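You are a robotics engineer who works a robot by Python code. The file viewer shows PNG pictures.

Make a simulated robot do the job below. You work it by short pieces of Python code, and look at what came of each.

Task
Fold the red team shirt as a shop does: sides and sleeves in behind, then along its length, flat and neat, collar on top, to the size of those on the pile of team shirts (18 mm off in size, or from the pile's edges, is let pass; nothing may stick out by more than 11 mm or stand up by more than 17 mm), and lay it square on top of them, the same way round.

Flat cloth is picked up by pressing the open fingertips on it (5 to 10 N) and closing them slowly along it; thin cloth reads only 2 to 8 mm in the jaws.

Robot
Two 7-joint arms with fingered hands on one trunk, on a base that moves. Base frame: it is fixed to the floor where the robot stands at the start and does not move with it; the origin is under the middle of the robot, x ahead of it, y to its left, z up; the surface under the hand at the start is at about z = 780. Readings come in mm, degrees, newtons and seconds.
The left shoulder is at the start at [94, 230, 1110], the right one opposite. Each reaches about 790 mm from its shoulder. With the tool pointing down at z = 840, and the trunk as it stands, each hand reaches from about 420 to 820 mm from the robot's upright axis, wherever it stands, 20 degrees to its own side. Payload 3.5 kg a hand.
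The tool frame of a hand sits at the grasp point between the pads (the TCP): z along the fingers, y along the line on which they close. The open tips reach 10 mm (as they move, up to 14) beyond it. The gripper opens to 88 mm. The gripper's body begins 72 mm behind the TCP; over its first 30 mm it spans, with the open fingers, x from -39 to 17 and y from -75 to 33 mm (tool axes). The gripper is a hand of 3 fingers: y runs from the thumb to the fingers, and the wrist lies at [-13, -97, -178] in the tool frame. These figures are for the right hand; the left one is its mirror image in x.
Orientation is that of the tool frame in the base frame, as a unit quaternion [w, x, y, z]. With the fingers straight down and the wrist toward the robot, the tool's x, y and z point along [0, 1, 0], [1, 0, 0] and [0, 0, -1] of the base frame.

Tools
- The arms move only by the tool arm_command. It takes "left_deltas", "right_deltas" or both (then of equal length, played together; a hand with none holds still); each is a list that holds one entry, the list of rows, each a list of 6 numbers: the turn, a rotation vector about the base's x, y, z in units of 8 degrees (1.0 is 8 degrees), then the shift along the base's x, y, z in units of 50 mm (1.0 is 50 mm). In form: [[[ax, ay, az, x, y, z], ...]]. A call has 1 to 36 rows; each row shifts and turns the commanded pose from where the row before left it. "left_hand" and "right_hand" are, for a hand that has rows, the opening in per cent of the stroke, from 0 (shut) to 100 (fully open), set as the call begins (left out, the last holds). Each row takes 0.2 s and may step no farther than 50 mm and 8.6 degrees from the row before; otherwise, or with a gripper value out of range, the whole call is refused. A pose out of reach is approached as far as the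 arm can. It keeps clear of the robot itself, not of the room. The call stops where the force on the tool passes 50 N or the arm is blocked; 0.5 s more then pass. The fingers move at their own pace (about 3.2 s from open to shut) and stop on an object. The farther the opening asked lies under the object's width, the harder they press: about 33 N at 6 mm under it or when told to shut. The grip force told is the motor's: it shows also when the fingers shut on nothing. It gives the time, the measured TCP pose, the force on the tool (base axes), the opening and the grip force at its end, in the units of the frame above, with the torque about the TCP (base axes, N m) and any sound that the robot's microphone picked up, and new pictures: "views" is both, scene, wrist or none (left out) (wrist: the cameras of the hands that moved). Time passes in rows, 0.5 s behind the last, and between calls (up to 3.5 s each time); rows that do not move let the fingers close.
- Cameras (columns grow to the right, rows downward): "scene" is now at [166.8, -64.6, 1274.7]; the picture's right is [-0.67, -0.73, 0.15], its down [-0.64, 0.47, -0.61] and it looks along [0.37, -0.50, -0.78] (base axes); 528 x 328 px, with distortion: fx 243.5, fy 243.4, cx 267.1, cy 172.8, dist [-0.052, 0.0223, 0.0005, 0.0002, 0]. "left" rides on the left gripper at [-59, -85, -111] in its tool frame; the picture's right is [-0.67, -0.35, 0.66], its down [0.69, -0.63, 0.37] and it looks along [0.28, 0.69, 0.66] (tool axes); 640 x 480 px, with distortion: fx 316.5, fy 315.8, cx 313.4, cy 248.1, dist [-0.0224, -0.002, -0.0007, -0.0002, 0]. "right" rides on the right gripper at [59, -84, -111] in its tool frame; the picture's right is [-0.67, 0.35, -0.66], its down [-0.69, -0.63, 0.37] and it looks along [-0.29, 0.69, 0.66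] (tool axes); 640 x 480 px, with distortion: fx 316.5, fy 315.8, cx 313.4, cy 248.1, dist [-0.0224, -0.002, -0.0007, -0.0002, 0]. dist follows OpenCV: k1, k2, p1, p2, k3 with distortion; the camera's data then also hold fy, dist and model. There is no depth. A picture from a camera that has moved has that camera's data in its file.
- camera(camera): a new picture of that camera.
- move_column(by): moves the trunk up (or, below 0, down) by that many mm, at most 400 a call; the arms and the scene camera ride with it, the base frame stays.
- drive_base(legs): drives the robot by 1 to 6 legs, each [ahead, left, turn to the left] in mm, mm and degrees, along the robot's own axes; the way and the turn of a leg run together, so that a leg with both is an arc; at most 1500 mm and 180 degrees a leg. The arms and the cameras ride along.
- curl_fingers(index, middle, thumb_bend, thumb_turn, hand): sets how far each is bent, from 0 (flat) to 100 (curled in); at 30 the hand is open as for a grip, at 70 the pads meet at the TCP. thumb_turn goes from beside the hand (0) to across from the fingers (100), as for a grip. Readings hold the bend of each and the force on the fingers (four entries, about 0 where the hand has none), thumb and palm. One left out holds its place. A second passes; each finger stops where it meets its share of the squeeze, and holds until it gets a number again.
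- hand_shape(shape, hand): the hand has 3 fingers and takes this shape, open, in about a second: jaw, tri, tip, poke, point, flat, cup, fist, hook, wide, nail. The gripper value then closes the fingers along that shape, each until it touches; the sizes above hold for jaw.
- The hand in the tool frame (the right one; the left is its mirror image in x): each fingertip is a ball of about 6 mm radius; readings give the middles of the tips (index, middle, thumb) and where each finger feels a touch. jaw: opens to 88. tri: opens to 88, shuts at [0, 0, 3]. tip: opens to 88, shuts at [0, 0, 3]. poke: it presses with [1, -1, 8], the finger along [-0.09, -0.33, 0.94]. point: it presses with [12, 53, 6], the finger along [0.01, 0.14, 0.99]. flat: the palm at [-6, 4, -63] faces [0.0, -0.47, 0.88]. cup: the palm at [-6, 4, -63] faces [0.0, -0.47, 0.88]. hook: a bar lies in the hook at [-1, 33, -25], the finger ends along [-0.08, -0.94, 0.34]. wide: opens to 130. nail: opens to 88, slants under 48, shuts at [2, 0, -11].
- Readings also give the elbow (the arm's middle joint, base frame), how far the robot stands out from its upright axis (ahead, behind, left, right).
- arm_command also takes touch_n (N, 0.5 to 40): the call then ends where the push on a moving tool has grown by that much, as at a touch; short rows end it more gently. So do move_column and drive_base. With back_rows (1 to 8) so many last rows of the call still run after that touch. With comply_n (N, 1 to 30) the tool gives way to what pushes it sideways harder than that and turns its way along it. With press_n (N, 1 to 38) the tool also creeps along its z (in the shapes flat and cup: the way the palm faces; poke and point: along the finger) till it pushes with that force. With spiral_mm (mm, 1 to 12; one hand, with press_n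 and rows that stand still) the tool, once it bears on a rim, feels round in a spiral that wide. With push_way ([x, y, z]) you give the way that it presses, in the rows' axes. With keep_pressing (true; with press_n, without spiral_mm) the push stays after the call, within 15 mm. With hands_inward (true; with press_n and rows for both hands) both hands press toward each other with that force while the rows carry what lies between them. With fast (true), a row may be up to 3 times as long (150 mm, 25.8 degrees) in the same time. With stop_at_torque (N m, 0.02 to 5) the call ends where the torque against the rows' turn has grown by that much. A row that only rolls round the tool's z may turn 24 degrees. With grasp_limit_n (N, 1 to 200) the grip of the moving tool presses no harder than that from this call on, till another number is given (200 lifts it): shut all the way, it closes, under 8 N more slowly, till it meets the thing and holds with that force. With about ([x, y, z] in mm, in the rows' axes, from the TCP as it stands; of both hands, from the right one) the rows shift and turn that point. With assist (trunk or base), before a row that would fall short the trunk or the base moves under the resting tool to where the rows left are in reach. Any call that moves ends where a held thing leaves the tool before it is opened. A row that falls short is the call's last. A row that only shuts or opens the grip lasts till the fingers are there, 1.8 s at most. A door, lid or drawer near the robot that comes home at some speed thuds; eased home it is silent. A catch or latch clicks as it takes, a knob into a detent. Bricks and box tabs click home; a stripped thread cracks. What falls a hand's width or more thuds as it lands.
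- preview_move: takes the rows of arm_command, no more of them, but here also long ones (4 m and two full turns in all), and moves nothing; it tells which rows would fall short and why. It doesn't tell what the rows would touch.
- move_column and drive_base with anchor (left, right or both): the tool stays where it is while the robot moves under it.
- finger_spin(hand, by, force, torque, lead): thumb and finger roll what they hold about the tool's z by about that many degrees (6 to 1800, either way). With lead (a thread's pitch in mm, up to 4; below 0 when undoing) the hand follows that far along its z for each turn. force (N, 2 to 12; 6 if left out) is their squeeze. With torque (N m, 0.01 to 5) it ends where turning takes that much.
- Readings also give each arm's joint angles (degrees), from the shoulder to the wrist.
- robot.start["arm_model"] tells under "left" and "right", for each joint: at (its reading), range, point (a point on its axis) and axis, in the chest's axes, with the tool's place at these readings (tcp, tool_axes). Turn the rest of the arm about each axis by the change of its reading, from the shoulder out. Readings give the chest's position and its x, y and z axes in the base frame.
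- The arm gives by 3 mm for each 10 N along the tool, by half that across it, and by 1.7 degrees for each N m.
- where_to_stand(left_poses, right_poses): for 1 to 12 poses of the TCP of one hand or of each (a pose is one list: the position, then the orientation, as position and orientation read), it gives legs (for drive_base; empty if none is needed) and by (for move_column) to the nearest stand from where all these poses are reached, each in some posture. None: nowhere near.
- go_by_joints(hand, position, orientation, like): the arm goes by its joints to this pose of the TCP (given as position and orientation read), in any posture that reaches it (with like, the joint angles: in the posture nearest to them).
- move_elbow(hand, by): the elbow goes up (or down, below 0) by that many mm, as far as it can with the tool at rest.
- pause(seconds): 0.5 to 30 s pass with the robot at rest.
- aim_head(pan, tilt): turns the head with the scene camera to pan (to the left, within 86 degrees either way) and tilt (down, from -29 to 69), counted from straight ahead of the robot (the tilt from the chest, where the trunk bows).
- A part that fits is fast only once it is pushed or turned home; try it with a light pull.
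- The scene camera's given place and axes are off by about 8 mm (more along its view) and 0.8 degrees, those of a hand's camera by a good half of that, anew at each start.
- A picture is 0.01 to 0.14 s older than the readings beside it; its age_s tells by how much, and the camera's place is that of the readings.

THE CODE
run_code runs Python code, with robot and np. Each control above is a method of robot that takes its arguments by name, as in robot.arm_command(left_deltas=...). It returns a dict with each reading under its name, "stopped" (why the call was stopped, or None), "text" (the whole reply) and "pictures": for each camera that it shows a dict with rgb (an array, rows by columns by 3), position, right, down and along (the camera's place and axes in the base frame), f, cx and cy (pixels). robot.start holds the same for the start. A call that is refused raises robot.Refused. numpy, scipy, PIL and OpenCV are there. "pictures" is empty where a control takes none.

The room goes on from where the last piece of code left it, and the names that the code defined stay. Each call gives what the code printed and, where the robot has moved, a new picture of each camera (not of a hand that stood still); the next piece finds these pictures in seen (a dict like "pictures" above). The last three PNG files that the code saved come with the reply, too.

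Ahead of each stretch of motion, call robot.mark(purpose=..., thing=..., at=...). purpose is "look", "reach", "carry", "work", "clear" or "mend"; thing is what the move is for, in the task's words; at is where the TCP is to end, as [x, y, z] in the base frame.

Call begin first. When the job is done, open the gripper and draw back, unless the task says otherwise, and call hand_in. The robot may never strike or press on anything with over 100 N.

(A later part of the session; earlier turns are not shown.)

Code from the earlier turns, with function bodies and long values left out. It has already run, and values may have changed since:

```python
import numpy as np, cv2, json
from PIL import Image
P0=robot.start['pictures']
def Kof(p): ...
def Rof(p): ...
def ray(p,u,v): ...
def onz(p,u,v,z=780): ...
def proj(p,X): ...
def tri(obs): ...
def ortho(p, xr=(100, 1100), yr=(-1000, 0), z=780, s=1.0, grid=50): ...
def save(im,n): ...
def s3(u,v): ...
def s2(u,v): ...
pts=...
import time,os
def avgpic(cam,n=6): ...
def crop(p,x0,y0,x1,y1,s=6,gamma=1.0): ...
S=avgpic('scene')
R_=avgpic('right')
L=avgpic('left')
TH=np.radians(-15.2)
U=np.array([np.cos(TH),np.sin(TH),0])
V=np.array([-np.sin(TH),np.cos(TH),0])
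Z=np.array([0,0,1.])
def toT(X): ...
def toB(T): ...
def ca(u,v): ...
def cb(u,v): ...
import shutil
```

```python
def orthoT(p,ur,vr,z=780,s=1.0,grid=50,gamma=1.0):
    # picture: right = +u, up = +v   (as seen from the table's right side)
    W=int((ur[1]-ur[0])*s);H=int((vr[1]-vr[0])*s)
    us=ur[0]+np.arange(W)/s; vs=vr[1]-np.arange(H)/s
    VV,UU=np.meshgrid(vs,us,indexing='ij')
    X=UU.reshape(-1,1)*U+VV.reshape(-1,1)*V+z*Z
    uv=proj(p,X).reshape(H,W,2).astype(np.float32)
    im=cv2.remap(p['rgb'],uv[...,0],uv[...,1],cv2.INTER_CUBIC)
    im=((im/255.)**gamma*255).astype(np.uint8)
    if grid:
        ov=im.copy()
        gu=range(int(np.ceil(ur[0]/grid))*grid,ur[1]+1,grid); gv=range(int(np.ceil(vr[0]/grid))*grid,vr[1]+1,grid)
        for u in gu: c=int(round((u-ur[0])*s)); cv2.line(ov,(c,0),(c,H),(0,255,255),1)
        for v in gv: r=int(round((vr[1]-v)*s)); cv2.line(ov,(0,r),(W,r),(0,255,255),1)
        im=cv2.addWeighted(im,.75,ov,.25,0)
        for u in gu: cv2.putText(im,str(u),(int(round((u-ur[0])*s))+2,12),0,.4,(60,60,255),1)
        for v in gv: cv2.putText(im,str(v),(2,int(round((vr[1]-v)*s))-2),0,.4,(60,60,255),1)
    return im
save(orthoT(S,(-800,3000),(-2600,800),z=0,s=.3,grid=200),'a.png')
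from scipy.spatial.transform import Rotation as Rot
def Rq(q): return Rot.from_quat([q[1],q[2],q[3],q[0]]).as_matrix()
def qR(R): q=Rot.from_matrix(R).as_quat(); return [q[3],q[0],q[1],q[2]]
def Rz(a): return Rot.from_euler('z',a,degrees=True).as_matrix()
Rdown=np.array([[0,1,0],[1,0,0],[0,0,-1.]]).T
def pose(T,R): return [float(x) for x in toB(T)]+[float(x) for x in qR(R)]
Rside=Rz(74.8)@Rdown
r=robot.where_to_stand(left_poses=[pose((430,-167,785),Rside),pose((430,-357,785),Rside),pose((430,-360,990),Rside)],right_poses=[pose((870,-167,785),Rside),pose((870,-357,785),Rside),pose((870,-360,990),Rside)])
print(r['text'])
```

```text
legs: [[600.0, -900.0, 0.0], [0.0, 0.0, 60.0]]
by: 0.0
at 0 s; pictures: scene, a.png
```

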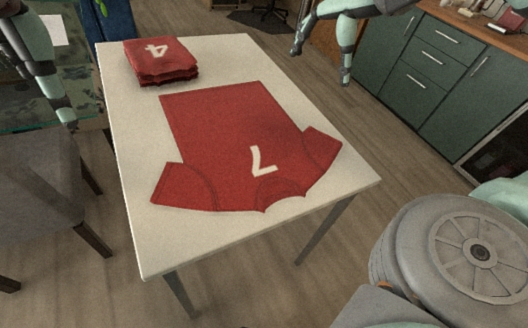

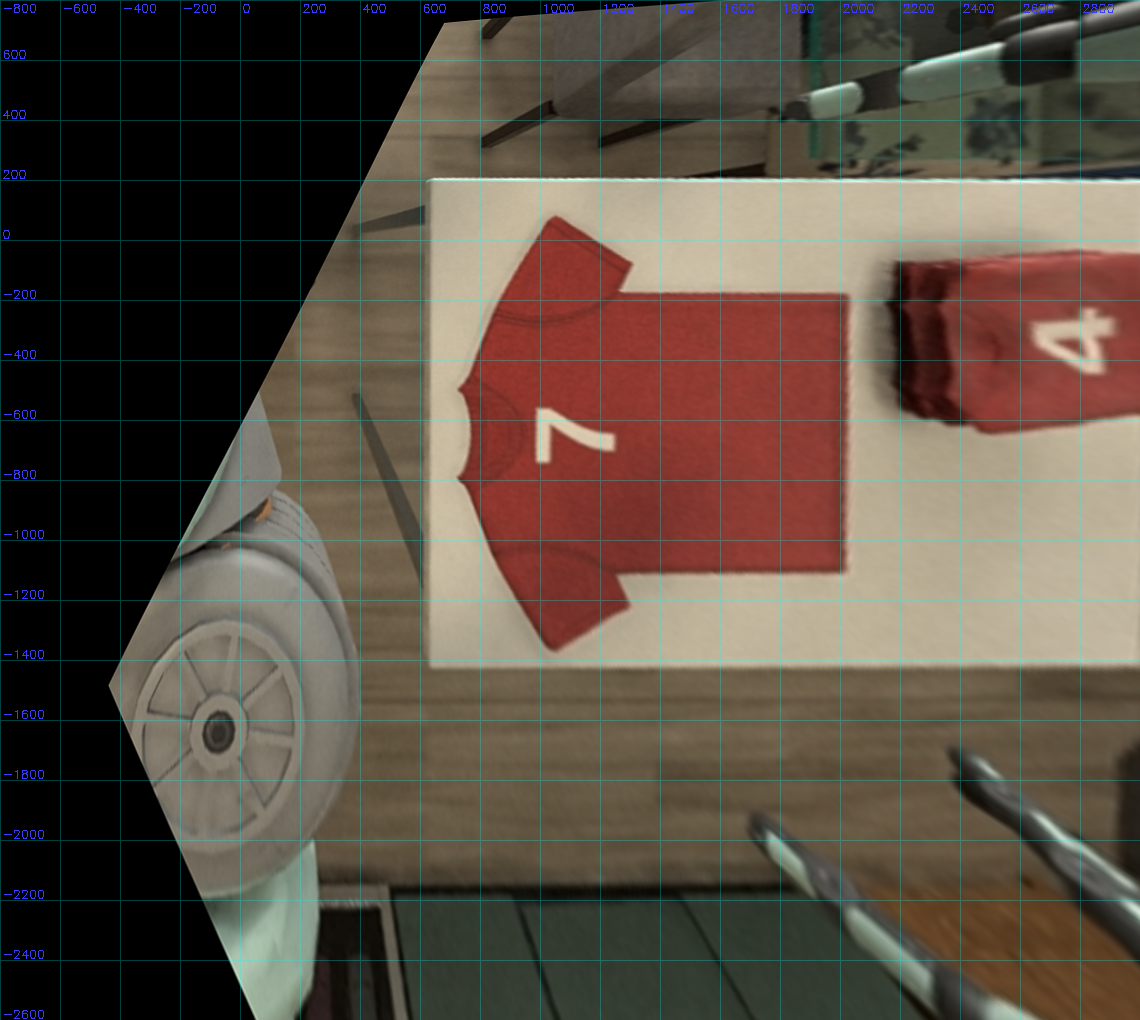

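```python
robot.mark(purpose="look",thing="the floor on the way to the table's long side",at=[365,-391,1099])
r=robot.aim_head(pan=-35,tilt=69)
S1=avgpic('scene')
print({a:(b if a!='rgb' else b.shape) for a,b in S1.items()})
save(crop(S1,0,0,528,328,3,.8),'a.png')
save(orthoT(S1,(-800,1400),(-1600,800),z=0,s=.4,grid=100,gamma=.8),'b.png')
```

```text
{'position': array([ 142.9,  -36.4, 1244.5]), 'right': array([-0.5603, -0.8192,  0.1228]), 'down': array([-0.8235,  0.5349, -0.1889]), 'along': array([ 0.089 , -0.207 , -0.9743]), 'f': 243.5, 'cx': 267.1, 'cy': 172.8, 'fy': 243.4, 'dist': array([-0.052 ,  0.0223,  0.0005,  0.0002,  0.    ]), 'model': 'radial', 'age_s': 0.025, 'rgb': (328, 528, 3)}
at 1 s; pictures: scene, a.png, b.png
```

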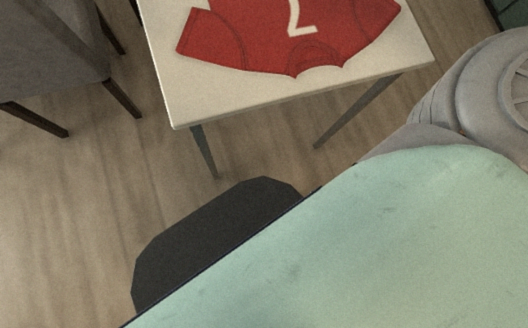

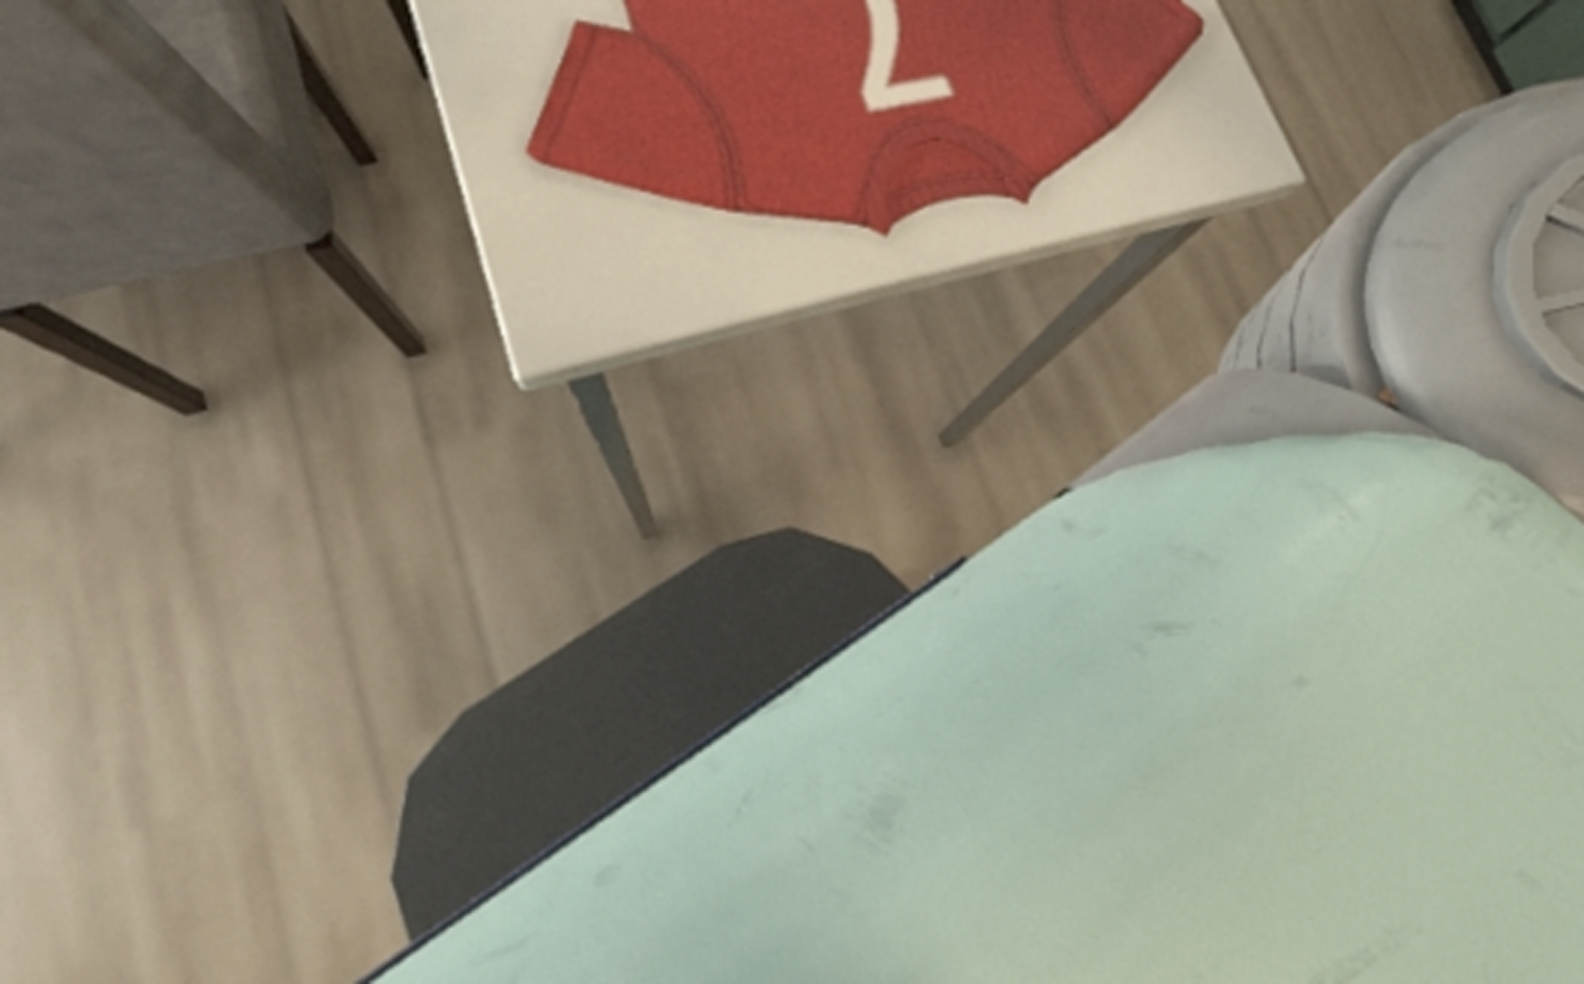

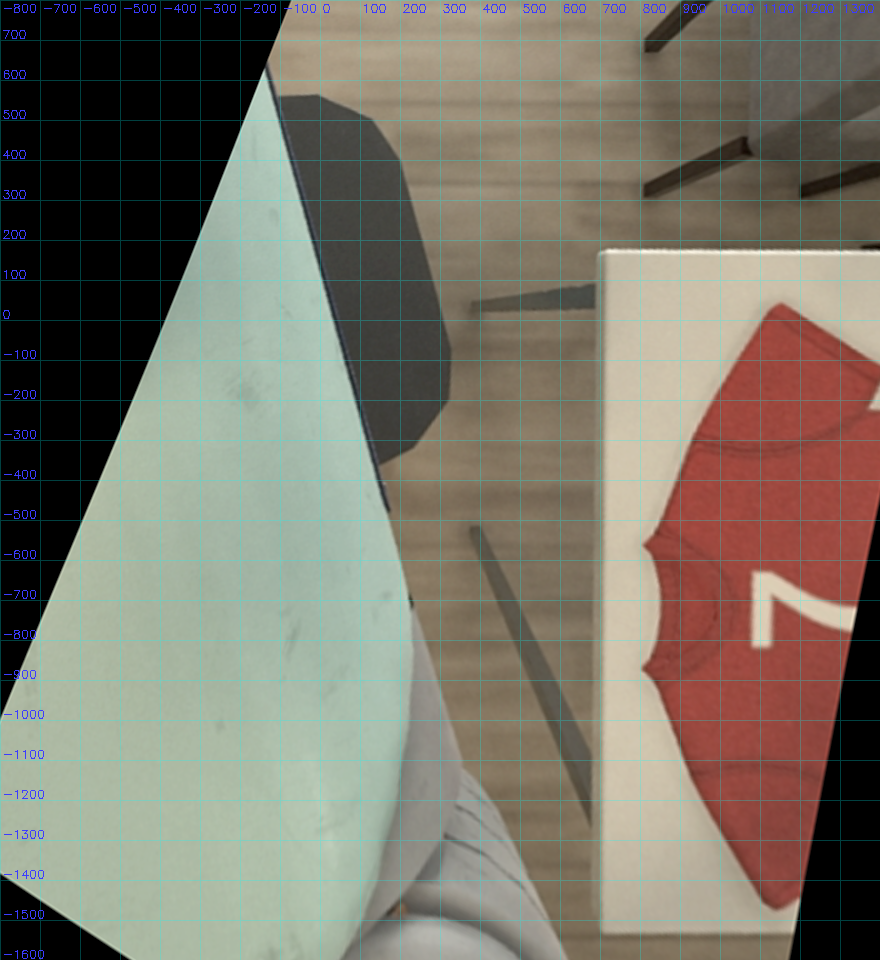

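```python
from scipy.optimize import least_squares
AM=robot.start['arm_model']
def rod(a,t):
    a=np.array(a,float);a/=np.linalg.norm(a);K=np.array([[0,-a[2],a[1]],[a[2],0,-a[0]],[-a[1],a[0],0]])
    return np.eye(3)+np.sin(t)*K+(1-np.cos(t))*K@K
def fk(h,q):
    m=AM[h];R=np.eye(3);t=np.zeros(3);P=[]
    for i in range(7):
        p=np.array(m['point'][i]);P.append(R@p+t)
        Ri=rod(m['axis'][i],np.radians(q[i]-m['at'][i]));t=t+R@(p-Ri@p);R=R@Ri
    return R@np.array(m['tcp'])+t,R@np.array(m['tool_axes']).T,np.array(P)
CP=np.array([39.6,0,1088.]);CA=np.array([[0.9763,0,-0.2164],[0,1,0],[0.2164,0,0.9763]]).T
def ik(h,p,R,q0,cp=CP,ca=CA,w=0.02):
    # p,R in the robot's own frame
    pc=ca.T@(np.array(p,float)-cp);Rc=ca.T@R;rg=np.array(AM[h]['range'])
    def f(q):
        a,b,_=fk(h,q);return np.r_[a-pc,Rot.from_matrix(b@Rc.T).as_rotvec()*300,w*(q-q0)]
    s=least_squares(f,np.clip(q0,rg[:,0]+3.1,rg[:,1]-3.1),bounds=(rg[:,0]+3,rg[:,1]-3))
    e=f(s.x);P=fk(h,s.x)[2]
    return s.x,np.linalg.norm(e[:3]),np.degrees(np.linalg.norm(e[3:6])/300),ca@P[3]+cp
def Ry(a): return Rot.from_euler('y',a,degrees=True).as_matrix()
def Rx(a): return Rot.from_euler('x',a,degrees=True).as_matrix()
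for h,sg in (('left',1),('right',-1)):
    q=np.array(AM[h]['at'])
    for x,z,t in [(560,1000,0),(660,785,0),(560,890,0),(470,985,0),(470,985,20),(560,890,30),(660,795,40),(620,795,40),(580,795,40),(470,785,0),(660,985,-10),(560,890,-20),(470,795,-25),(430,795,-25)]:
        q,e,er,el=ik(h,(x,sg*220,z),Ry(t)@Rdown,q)
        print(h,x,z,t,q.round(0),round(e,1),round(er,1),el.round(0))
```

```text
left 560 1000 0 [112.  79. -88. 113.  96. -77.  87.] 0.0 0.0 [ 282.  455. 1200.]
left 660 785 0 [ 89.  55. -93.  82.  69. -51.  80.] 0.0 0.0 [ 356.  395. 1079.]
left 560 890 0 [ 99.  74. -92. 115.  76. -68.  95.] 0.0 0.0 [ 301.  454. 1152.]
left 470 985 0 [112.  88. -88. 135.  94. -82. 101.] 0.0 0.0 [ 239.  484. 1201.]
left 470 985 20 [114.  81. -89. 118. 121. -90.  88.] 0.0 0.0 [ 268.  462. 1206.]
left 560 890 30 [101.  63. -90.  87. 122. -87.  71.] 0.0 0.0 [ 344.  408. 1147.]
left 660 795 40 [ 92.  23. -85.  11. 130. -97.  35.] 13.3 1.7 [ 398.  235. 1045.]
left 620 795 40 [ 91.  37. -88.  41. 129. -93.  49.] 0.0 0.0 [ 391.  308. 1062.]
left 580 795 40 [ 91.  48. -90.  63. 126. -89.  59.] 0.0 0.0 [ 376.  358. 1079.]
left 470 785 0 [ 65.  74. -74. 129.  54. -80. 108.] 0.0 0.0 [ 267.  485. 1048.]
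left 660 985 -10 [ 88.  65. -62.  96.  78. -79.  79.] 0.0 0.0 [ 329.  432. 1113.]
left 560 890 -20 [ 66.  74. -61. 126.  46. -80. 105.] 0.0 0.0 [ 272.  483. 1059.]
left 470 795 -25 [ 46.  71. -68. 136.  15. -87. 121.] 0.0 0.0 [225. 497. 994.]
left 430 795 -25 [  8.  49. -29. 141.  10. -81.  83.] 0.3 0.0 [ 94. 457. 867.]
right 560 1000 0 [ 97.  77. -69. 113.  96. -87.  88.] 0.0 0.0 [ 288. -460. 1162.]
right 660 785 0 [ 78.  55. -76.  81.  67. -59.  75.] 0.0 0.0 [ 345. -402. 1043.]
right 560 890 0 [ 86.  74. -75. 115.  77. -76.  92.] 0.0 0.0 [ 296. -461. 1116.]
right 470 985 0 [ 97.  88. -71. 134.  96. -88. 100.] 0.0 0.0 [ 241. -488. 1176.]
right 470 985 20 [102.  81. -74. 118. 121. -98.  91.] 0.0 0.0 [ 273. -467. 1179.]
right 560 890 30 [ 92.  62. -76.  87. 119. -95.  74.] 0.0 0.0 [ 342. -412. 1117.]
right 660 795 40 [ 92.  23. -80.  11. 126. -97.  35.] 13.4 1.7 [ 398. -233. 1045.]
right 620 795 40 [ 89.  38. -83.  41. 126. -95.  50.] 0.0 0.0 [ 390. -307. 1056.]
right 580 795 40 [ 88.  48. -84.  63. 123. -91.  60.] 0.0 0.0 [ 373. -358. 1070.]
right 470 785 0 [ 61.  73. -69. 129.  54. -81. 106.] 0.0 0.0 [ 259. -485. 1040.]
right 660 985 -10 [ 85.  65. -58.  96.  78. -80.  78.] 0.0 0.0 [ 328. -430. 1104.]
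right 560 890 -20 [ 62.  73. -57. 126.  46. -80. 103.] 0.0 0.0 [ 267. -482. 1049.]
right 470 795 -25 [ 42.  71. -63. 136.  15. -86. 118.] 0.0 0.0 [ 215. -495.  987.]
right 430 795 -25 [  9.  52. -31. 141.  10. -81.  87.] 0.2 0.0 [ 101. -465.  881.]
at 1 s; pictures: none, as the robot has not moved
```

```python
def rot2(a): a=np.radians(a); return np.array([[np.cos(a),-np.sin(a)],[np.sin(a),np.cos(a)]])
def arcleg(p0,h0,p1,h1):
    d=rot2(-(h0+h1)/2)@(np.array(p1,float)-p0); a=np.radians(h1-h0)
    k=1 if abs(a)<1e-6 else (a/2)/np.sin(a/2)
    return [float(d[0]*k),float(d[1]*k),float(h1-h0)]
def arcpts(p0,h0,leg,n=40):
    p=np.array(p0,float);out=[]
    for i in range(n):
        p=p+rot2(h0+leg[2]*(i+.5)/n)@np.array(leg[:2])/n; out.append((p.copy(),h0+leg[2]*(i+1)/n))
    return out
def clearance(p,h,o):
    q=np.abs(rot2(-h)@(np.array(o,float)-p))-np.array([235-130,300-130]); return np.linalg.norm(np.maximum(q,0))+min(q.max(),0)-130
p0=toT([-2.1,-1.6,0])[:2];h0=15.4
l1=arcleg(p0,h0,(-10,-830),h0); l2=arcleg(np.array([-10,-830.]),h0,(655,-808),90)
print(l1,l2)
for P,H,l in((p0,h0,l1),((-10,-830),h0,l2)):
    print(min(clearance(p,h,o)-20 for p,h in arcpts(P,H,l) for o in[(378,-520),(376,36)]), arcpts(P,H,l)[-1])
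robot.mark(purpose="reach",thing="red team shirt",at=[float(x) for x in toB((650,-300,1100))])
robot.aim_head(pan=-8,tilt=38)
r=robot.drive_base(legs=[l1,l2])
print(r['text'])
x,y,h=r['robot x, y, heading'];print(toT([x,y,0]),h+15.2)
```

```text
[-227.9469593080467, -795.9509644551629, 0.0] [451.72073221472033, -553.9668147953302, 74.6]
87.19308118958833 (array([ -10., -830.]), 15.4)
61.84620264207979 (array([ 655.02935866, -807.99902874]), 90.0)
time: 10.7
left_position: [615.2, -532.2, 1105.7]
left_orientation: [0.0, 0.142, 0.99, 0.0]
left_contact_force: [1.2, -1.1, -0.8]
left_torque: [0.17, 0.09, 0.16]
left_width: 87.6
left_grasp_force: 0.1
left_shape: jaw
left_bend: [30.0, 30.0, 30.0, 97.0]
left_finger forces: [0.1, 0.1, 0.1, 0.0, 0.0, 0.1]
left_fingertips: [[-5.3, 49.3, 2.4], [9.5, 49.4, 3.1], [0.3, -50.0, 1.1]]
left_joint angles: [138.4, 35.6, -84.0, 97.8, 122.4, -102.1, 124.2]
left_elbow: [292.0, -571.0, 1296.0]
right_position: [894.9, -714.7, 1100.5]
right_orientation: [-0.002, 0.142, 0.99, -0.001]
right_contact_force: [-0.1, -1.9, 1.0]
right_torque: [0.15, 0.03, -0.14]
right_width: 87.6
right_grasp_force: 0.1
right_shape: jaw
right_bend: [30.0, 30.0, 30.0, 97.0]
right_finger forces: [0.0, 0.1, 0.1, 0.0, 0.1, 0.0]
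right_fingertips: [[5.9, 49.2, 2.0], [-8.9, 50.2, 2.9], [-0.3, -49.5, 0.8]]
right_joint angles: [93.7, 134.2, -56.2, 130.2, 133.2, -79.5, 49.5]
right_elbow: [898.0, -1091.0, 1210.0]
trunk travel left (down, up): [-169.0, 286.0]
robot x, y, heading: [418.0, -954.9, 73.8]
stands out: [520.0, 240.0, 300.0, 580.0]
chest position: [430.0, -919.8, 1088.1]
chest axes: [[0.2732, 0.9376, -0.2153], [-0.96, 0.2799, 0.0008], [0.061, 0.2065, 0.9765]]
head pan, tilt: [-8.0, 38.1]
cut short: leg 2
[ 653.74134137 -811.8991739     0.        ] 89.0
at 11 s; pictures: scene, right, left
```

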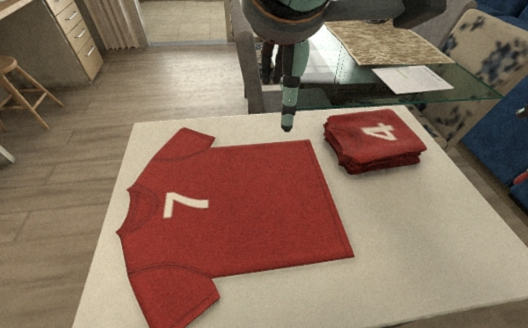

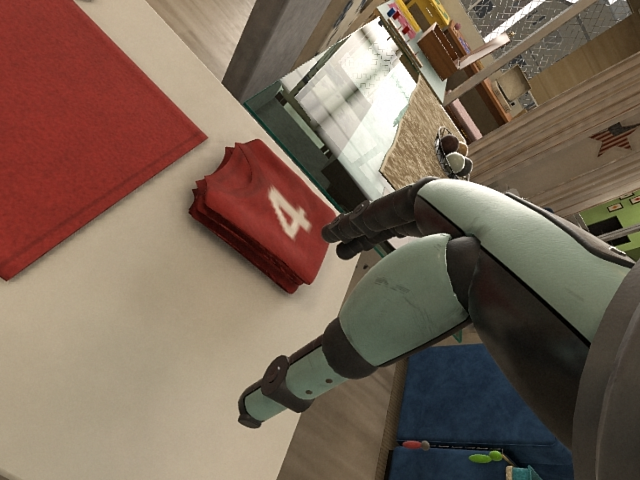

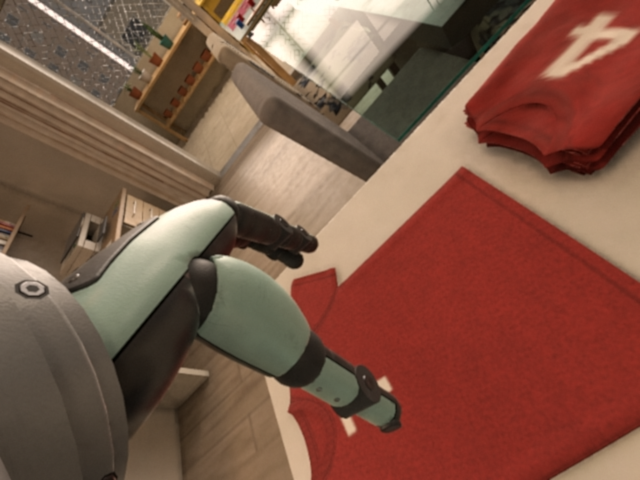

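```python
print(r['stopped'],[k for k in r.keys()])
S2=avgpic('scene');R2=avgpic('right');L2=avgpic('left')
save(crop(S2,0,0,528,328,3,.8),'a.png');save(crop(R2,0,0,640,480,2,.8),'b.png');save(crop(L2,0,0,640,480,2,.8),'c.png')
for p in (S2,R2,L2): print(toT(p['position']))
```

```text
None ['stopped', 'text', 'time', 'left_position', 'left_orientation', 'left_contact_force', 'left_torque', 'left_width', 'left_grasp_force', 'left_shape', 'left_bend', 'left_finger forces', 'left_fingertips', 'left_joint angles', 'left_elbow', 'right_position', 'right_orientation', 'right_contact_force', 'right_torque', 'right_width', 'right_grasp_force', 'right_shape', 'right_bend', 'right_finger forces', 'right_fingertips', 'right_joint angles', 'right_elbow', 'trunk travel left (down, up)', 'robot x, y, heading', 'stands out', 'chest position', 'chest axes', 'head pan, tilt', 'cut short', 'pictures']
[ 672.27657707 -617.33282265 1276.4       ]
[ 990.04045671 -538.56292489 1211.8       ]
[ 791.10672575 -437.58876638 1216.8       ]
at 11 s; pictures: a.png, b.png, c.png
```

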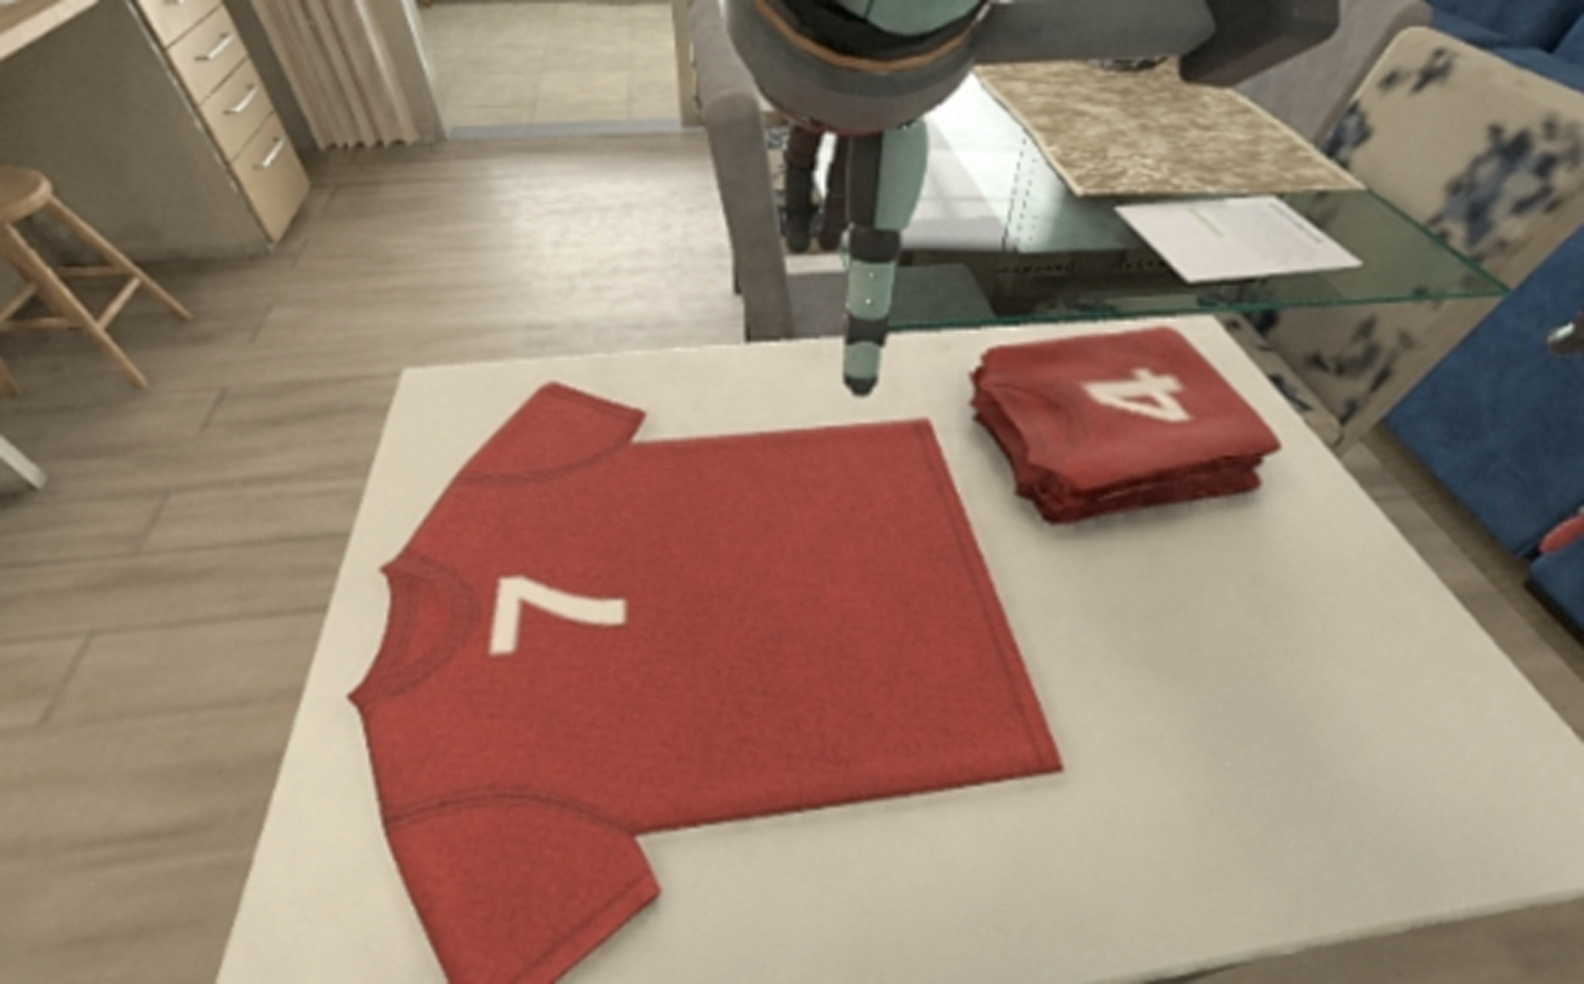

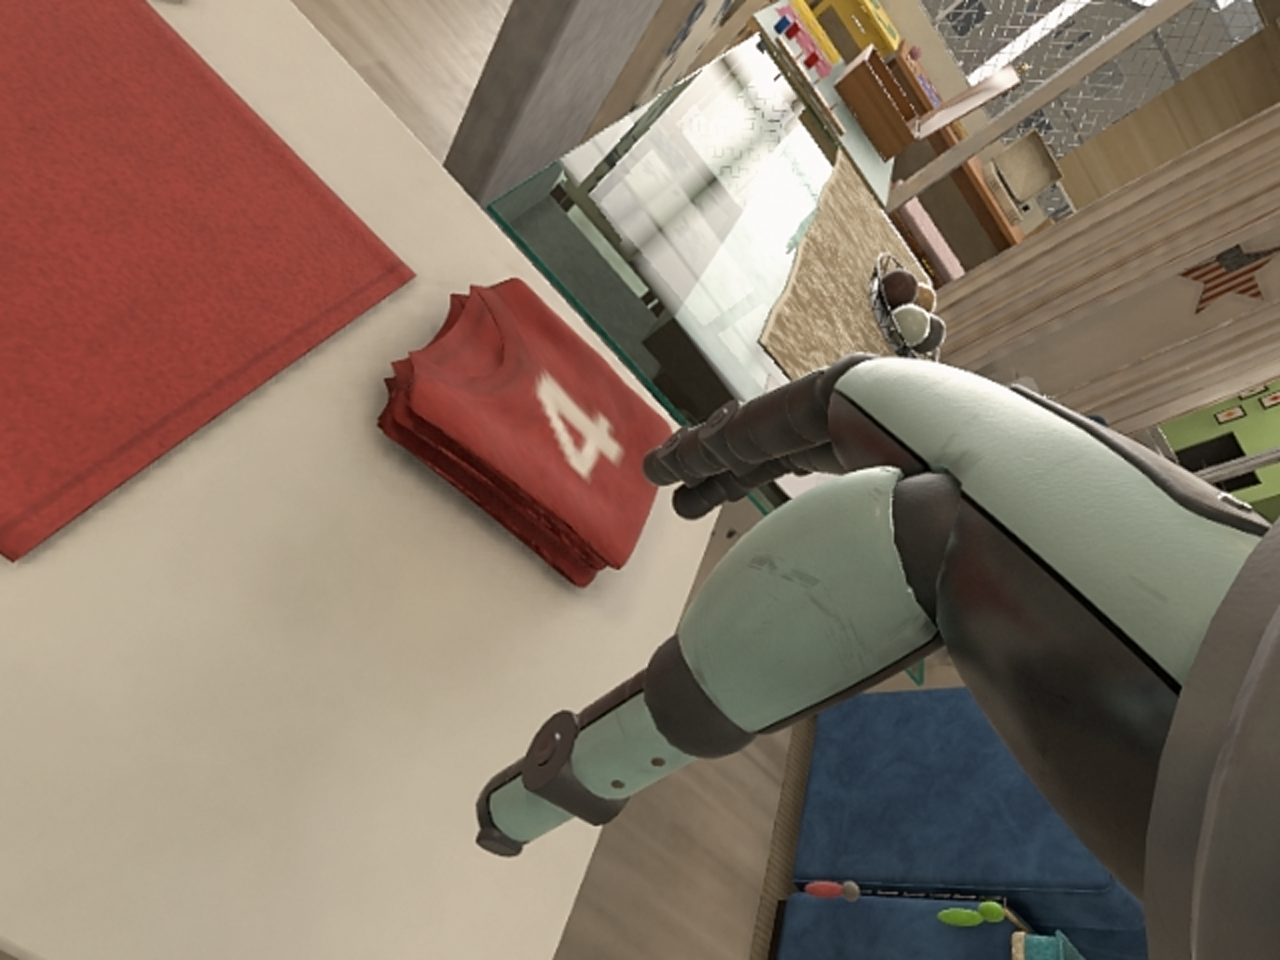

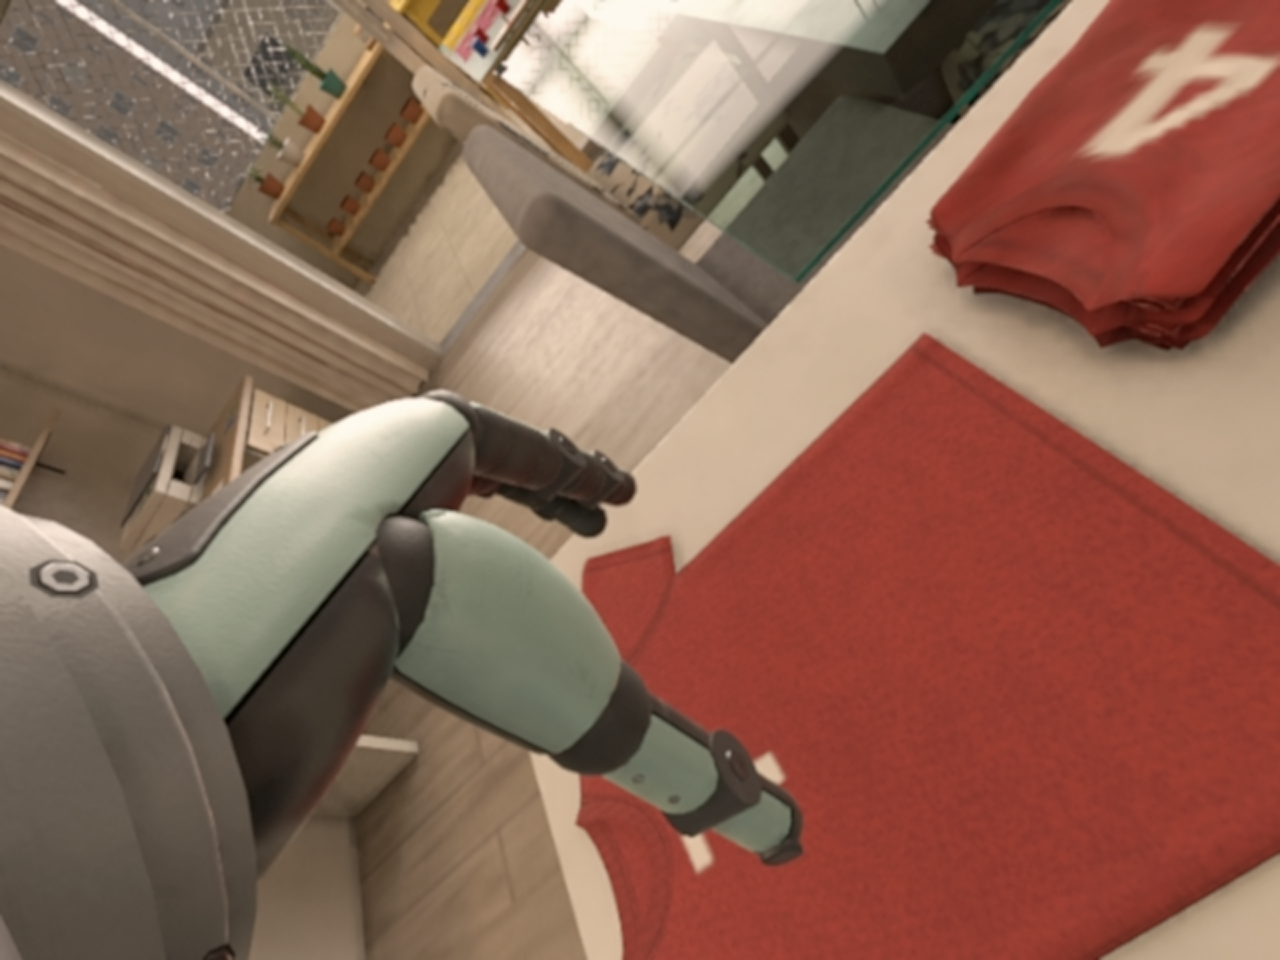

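```python
PICS={'S':(S,'scene',0),'R':(R_,'right',0),'L':(L,'left',0),'S1':(S1,'scene',0),'S2':(S2,'scene',1),'R2':(R2,'right',1),'L2':(L2,'left',1)}
OBS={
's_hemL':{'S':s3(476,288),'R':s2(546,296),'L':s2(915,200),'S2':s3(930,419),'R2':s2(416,274),'L2':s2(924,333)},
's_hemR':{'S':s3(778,241),'S2':s3(1063,770),'R2':s2(15,562)},
's_pitL':{'S':s3(550,488),'R':s2(290,371),'L':s2(1110,444),'S1':s3(632,30),'S2':s3(633,443),'L2':s2(675,574)},
's_slLlow':{'S':s3(501,485),'R':s2(282,322),'L':s2(1038,453),'S1':s3(577,20),'S2':s3(646,411),'L2':s2(669,536)},
's_slLtop':{'S':s3(449,603),'R':s2(74,275),'L':s2(1021,628),'S1':s3(527,152),'S2':s3(553,381),'L2':s2(587,560)},
's_colL':{'S':s3(793,639),'R':s2(69,699),'S1':s3(886,237),'S2':s3(380,569),'L2':s2(576,823)},
's_colR':{'S':s3(916,591),'R':s2(208,879),'S1':s3(1028,204),'S2':s3(347,697)},
's_pitR':{'S':s3(907,397),'S2':s3(635,836)},
's_slRlow':{'S':s3(930,377),'S2':s3(661,893)},
's_shL':{'S':s3(652,633),'R':s2(51,501),'S1':s3(738,210),'S2':s3(455,481)},
's_shR':{'S':s3(980,514),'R':s2(386,938),'S1':s3(1113,129),'S2':s3(385,829)},
's_7a':{'S':s3(833,510),'R':s2(347,715),'S1':s3(953,96),'S2':s3(490,655),'L2':s2(697,873)},
's_7b':{'S':s3(750,440),'R':s2(432,585),'S2':s3(626,600),'L2':s2(772,751)},
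's_7c':{'S':s3(774,435),'R':s2(448,608),'S2':s3(626,624),'L2':s2(787,778)},
's_7d':{'S':s3(763,532),'R':s2(280,626),'S1':s3(868,111),'S2':s3(499,577)},
't_FL':{'S':s3(286,129),'R':s2(651,167),'L':s2(692,131),'S2':s3(1216,316)},
't_NL':{'S':s3(428,836),'L':s2(1085,940),'S1':s3(520,382),'S2':s3(402,369)},
'p_colL':{'R':ca(266,408),'L':cb(575,478),'R2':s2(471,285),'L2':s2(957,264)},
'p_colR':{'R':ca(500,737),'L':cb(968,112),'R2':s2(409,352),'L2':s2(1090,311),'S2':s3(1027,463)},
'p_botcolR':{'R':ca(402,812),'L':cb(1020,245),'R2':s2(383,379),'L2':s2(1101,346),'S2':s3(1015,493)},
'p_botcolL':{'R':ca(181,497),'L':cb(637,572),'L2':s2(975,292)},
'p_farR':{'S':s3(526,106),'R':ca(877,585),'R2':s2(620,569),'S2':s3(1280,447)},
'p_farL':{'S':s3(369,122),'R':ca(553,122),'L':cb(110,285),'S2':s3(1172,328)},
'p_4tip':{'R':ca(720,512),'R2':s2(585,478),'S2':s3(1190,420)},
'p_4top':{'R':ca(494,390),'L':cb(478,245),'R2':s2(544,370),'L2':s2(1078,155),'S2':s3(1082,383)},
'g_corner':{'R':s2(427,163),'L':s2(766,346),'R2':s2(488,208),'L2':s2(799,281)},
'g_paper':{'R':s2(622,120),'L':s2(645,171),'S':s3(207,134),'S2':s3(1361,264)},
'g_paper2':{'R':s2(548,6),'L':s2(554,267),'S2':s3(1188,281)},
'g_corner2':{'R':s2(747,148),'L':s2(626,41),'S2':s3(1510,291)},
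}
def corr(p,c,b=None):
    q=dict(p);R=Rof(p);R2_=Rot.from_rotvec(c[3:]).as_matrix()@R;pos=np.array(p['position'])+R.T@c[:3]
    if b is not None:
        Q=Rz(b[2]);o=np.array([418,-955,0.]);pos=Q@(pos-o)+o+np.array([b[0],b[1],0]);R2_=R2_@Q.T
    q['position']=pos;q['right'],q['down'],q['along']=R2_;return q
names=list(OBS)
X0=np.array([tri([(PICS[k][0],*uv) for k,uv in OBS[n].items()])[0] for n in names])
cams=['scene','right','left']
def unpack(x): return {c:x[6*i:6*i+6] for i,c in enumerate(cams)},x[18:21],x[21],x[22:].reshape(-1,3)
def res(x,show=False):
    C,b,zt,X=unpack(x);out=[]
    cp={k:corr(p,C[c],b if st==0 else None) for k,(p,c,st) in PICS.items()}
    for n,Xi in zip(names,X):
        for k,uv in OBS[n].items():
            e=proj(cp[k],Xi)[0]-uv;out+=list(e/(.5 if n[0] in 'st' else 1.0))
            if show and np.abs(e).max()>1.3: print(n,k,e.round(1))
        if n[0]=='s': out.append((Xi[2]-zt-3)/1.5)
        if n[0]=='t': out.append((Xi[2]-zt)/1.0)
    for c in cams:
        k=1 if c=='scene' else .6
        out+=list(C[c][:3]/(np.array([5,5,8])*k))+list(C[c][3:]/np.radians(.55*k))
    out+=list(b/np.array([5,5,.5]));out.append((zt-780)/5)
    return np.array(out)
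x0=np.r_[np.zeros(21),780,X0.ravel()]
sol=least_squares(res,x0,loss='soft_l1',x_scale='jac');res(sol.x,True)
CAL,b,zt,X=unpack(sol.x)
for c in cams: print(c,CAL[c][:3].round(1),np.degrees(CAL[c][3:]).round(2))
print(b,zt)
for n,Xi in zip(names,X): print(n,toT(Xi).round(1))
```

```text
s_shR S [-1.5  1.5]
g_paper R [2.5 1.6]
g_paper S2 [-48.4   8.1]
g_paper2 R [ 1.3 10.3]
g_paper2 L [-0.5  3.4]
g_paper2 S2 [ -0.2 -13.8]
scene [ 1.4 -5.5  7.8] [-0.33 -0.14  0.1 ]
right [-2.1  3.1 -0.4] [ 0.28 -0.41  0.7 ]
left [ -2.8  -0.9 -10.3] [0.03 0.55 0.05]
[ 0.84235522 -0.10819183 -0.05111466] 778.4877100690313
s_hemL [900.8 -89.9 782.9]
s_hemR [ 900.2 -451.7  781.4]
s_pitL [606.7 -86.1 781.6]
s_slLlow [622.1 -50.3 784.5]
s_slLtop [523.7  12.2 781.6]
s_colL [ 399.8 -211.3  780.8]
s_colR [ 398.8 -327.4  780.9]
s_pitR [ 605.7 -453.1  780.7]
s_slRlow [ 621.3 -490.7  782.8]
s_shL [ 444.5 -114.8  781.7]
s_shR [ 444.5 -424.9  780.1]
s_7a [ 499.9 -305.8  781.8]
s_7b [ 601.4 -270.3  781.8]
s_7c [ 601.1 -291.8  781.6]
s_7d [ 500.2 -235.9  782.2]
t_FL [1305.9   56.   777.7]
t_NL [366.7  58.8 778. ]
p_colL [942.9 -98.2 826.9]
p_colR [ 951.7 -205.1  830.2]
p_botcolR [ 950.8 -206.3  790.1]
p_botcolL [ 944.9 -100.1  788.4]
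p_farR [1186.9 -220.5  837. ]
p_farL [1172.1  -37.2  835.7]
p_4tip [1119.  -174.7  836.6]
p_4top [1035.3 -116.4  837.9]
g_corner [883.   89.5 762.9]
g_paper [1377.6  154.9  749. ]
g_paper2 [1543.3  452.2  647.8]
g_corner2 [1780.5   91.4  763.8]
at 11 s; pictures: none, as the robot has not moved
```

```python
for n in ('g_paper','g_paper2'): OBS.pop(n)
names=list(OBS)
X0=np.array([tri([(PICS[k][0],*uv) for k,uv in OBS[n].items()])[0] for n in names])
sol=least_squares(res,np.r_[np.zeros(21),780,X0.ravel()],loss='soft_l1',x_scale='jac');res(sol.x,True)
CAL,b,zt,X=unpack(sol.x)
for c in cams: print(c,CAL[c][:3].round(1),np.degrees(CAL[c][3:]).round(2))
print(b,zt)
for n,Xi in zip(names,X): print(n,toT(Xi).round(1))
def C(p,c): return corr(p,CAL[c])
save(orthoT(C(S2,'scene'),(330,1330),(-600,100),z=zt+3,s=1.4,gamma=.8),'a.png')
a=orthoT(C(R2,'right'),(900,1250),(-300,20),z=836,s=2.2,grid=20,gamma=.6);b_=orthoT(C(S2,'scene'),(900,1250),(-300,20),z=836,s=2.2,grid=20,gamma=.6)
c_=orthoT(C(L2,'left'),(900,1250),(-300,20),z=836,s=2.2,grid=20,gamma=.6);d_=orthoT(C(R_,'right'),(900,1250),(-300,20),z=836,s=2.2,grid=20,gamma=.6)
save(np.vstack([np.hstack([a,b_]),np.hstack([c_,d_])]),'b.png')
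save(crop(R2,175,125,350,305,7,.55),'c.png')
```

```text
s_shR S [-1.6  1.5]
scene [ 0.9 -5.6  7.6] [-0.3  -0.21  0.1 ]
right [-1.4  4.6  0.1] [ 0.15 -0.29  0.61]
left [ -2.9  -0.4 -10.2] [-0.01  0.52  0.05]
[ 1.02435384 -0.3841723  -0.07097339] 778.4915006388665
s_hemL [900.7 -90.4 783.1]
s_hemR [ 900.3 -452.   781.3]
s_pitL [606.9 -86.3 781.6]
s_slLlow [622.3 -50.5 784.5]
s_slLtop [524.   12.1 781.6]
s_colL [ 400.1 -211.6  780.8]
s_colR [ 399.  -327.6  781. ]
s_pitR [ 605.6 -453.2  780.8]
s_slRlow [ 621.2 -490.9  782.8]
s_shL [ 444.8 -115.   781.6]
s_shR [ 444.7 -424.8  780.4]
s_7a [ 500.  -306.   781.9]
s_7b [ 601.5 -270.5  781.8]
s_7c [ 601.1 -291.9  781.6]
s_7d [ 500.4 -236.2  782.2]
t_FL [1305.7   55.2  777.7]
t_NL [367.1  58.8 777.9]
p_colL [942.8 -98.6 827.1]
p_colR [ 951.6 -205.5  830.3]
p_botcolR [ 950.7 -206.7  790.3]
p_botcolL [ 944.8 -100.6  788.5]
p_farR [1186.7 -220.8  836.7]
p_farL [1171.9  -37.9  835.9]
p_4tip [1119.1 -174.9  836.2]
p_4top [1035.2 -116.9  838. ]
g_corner [882.8  89.  763.4]
g_corner2 [1781.    90.8  764.1]
at 11 s; pictures: a.png, b.png, c.png
```

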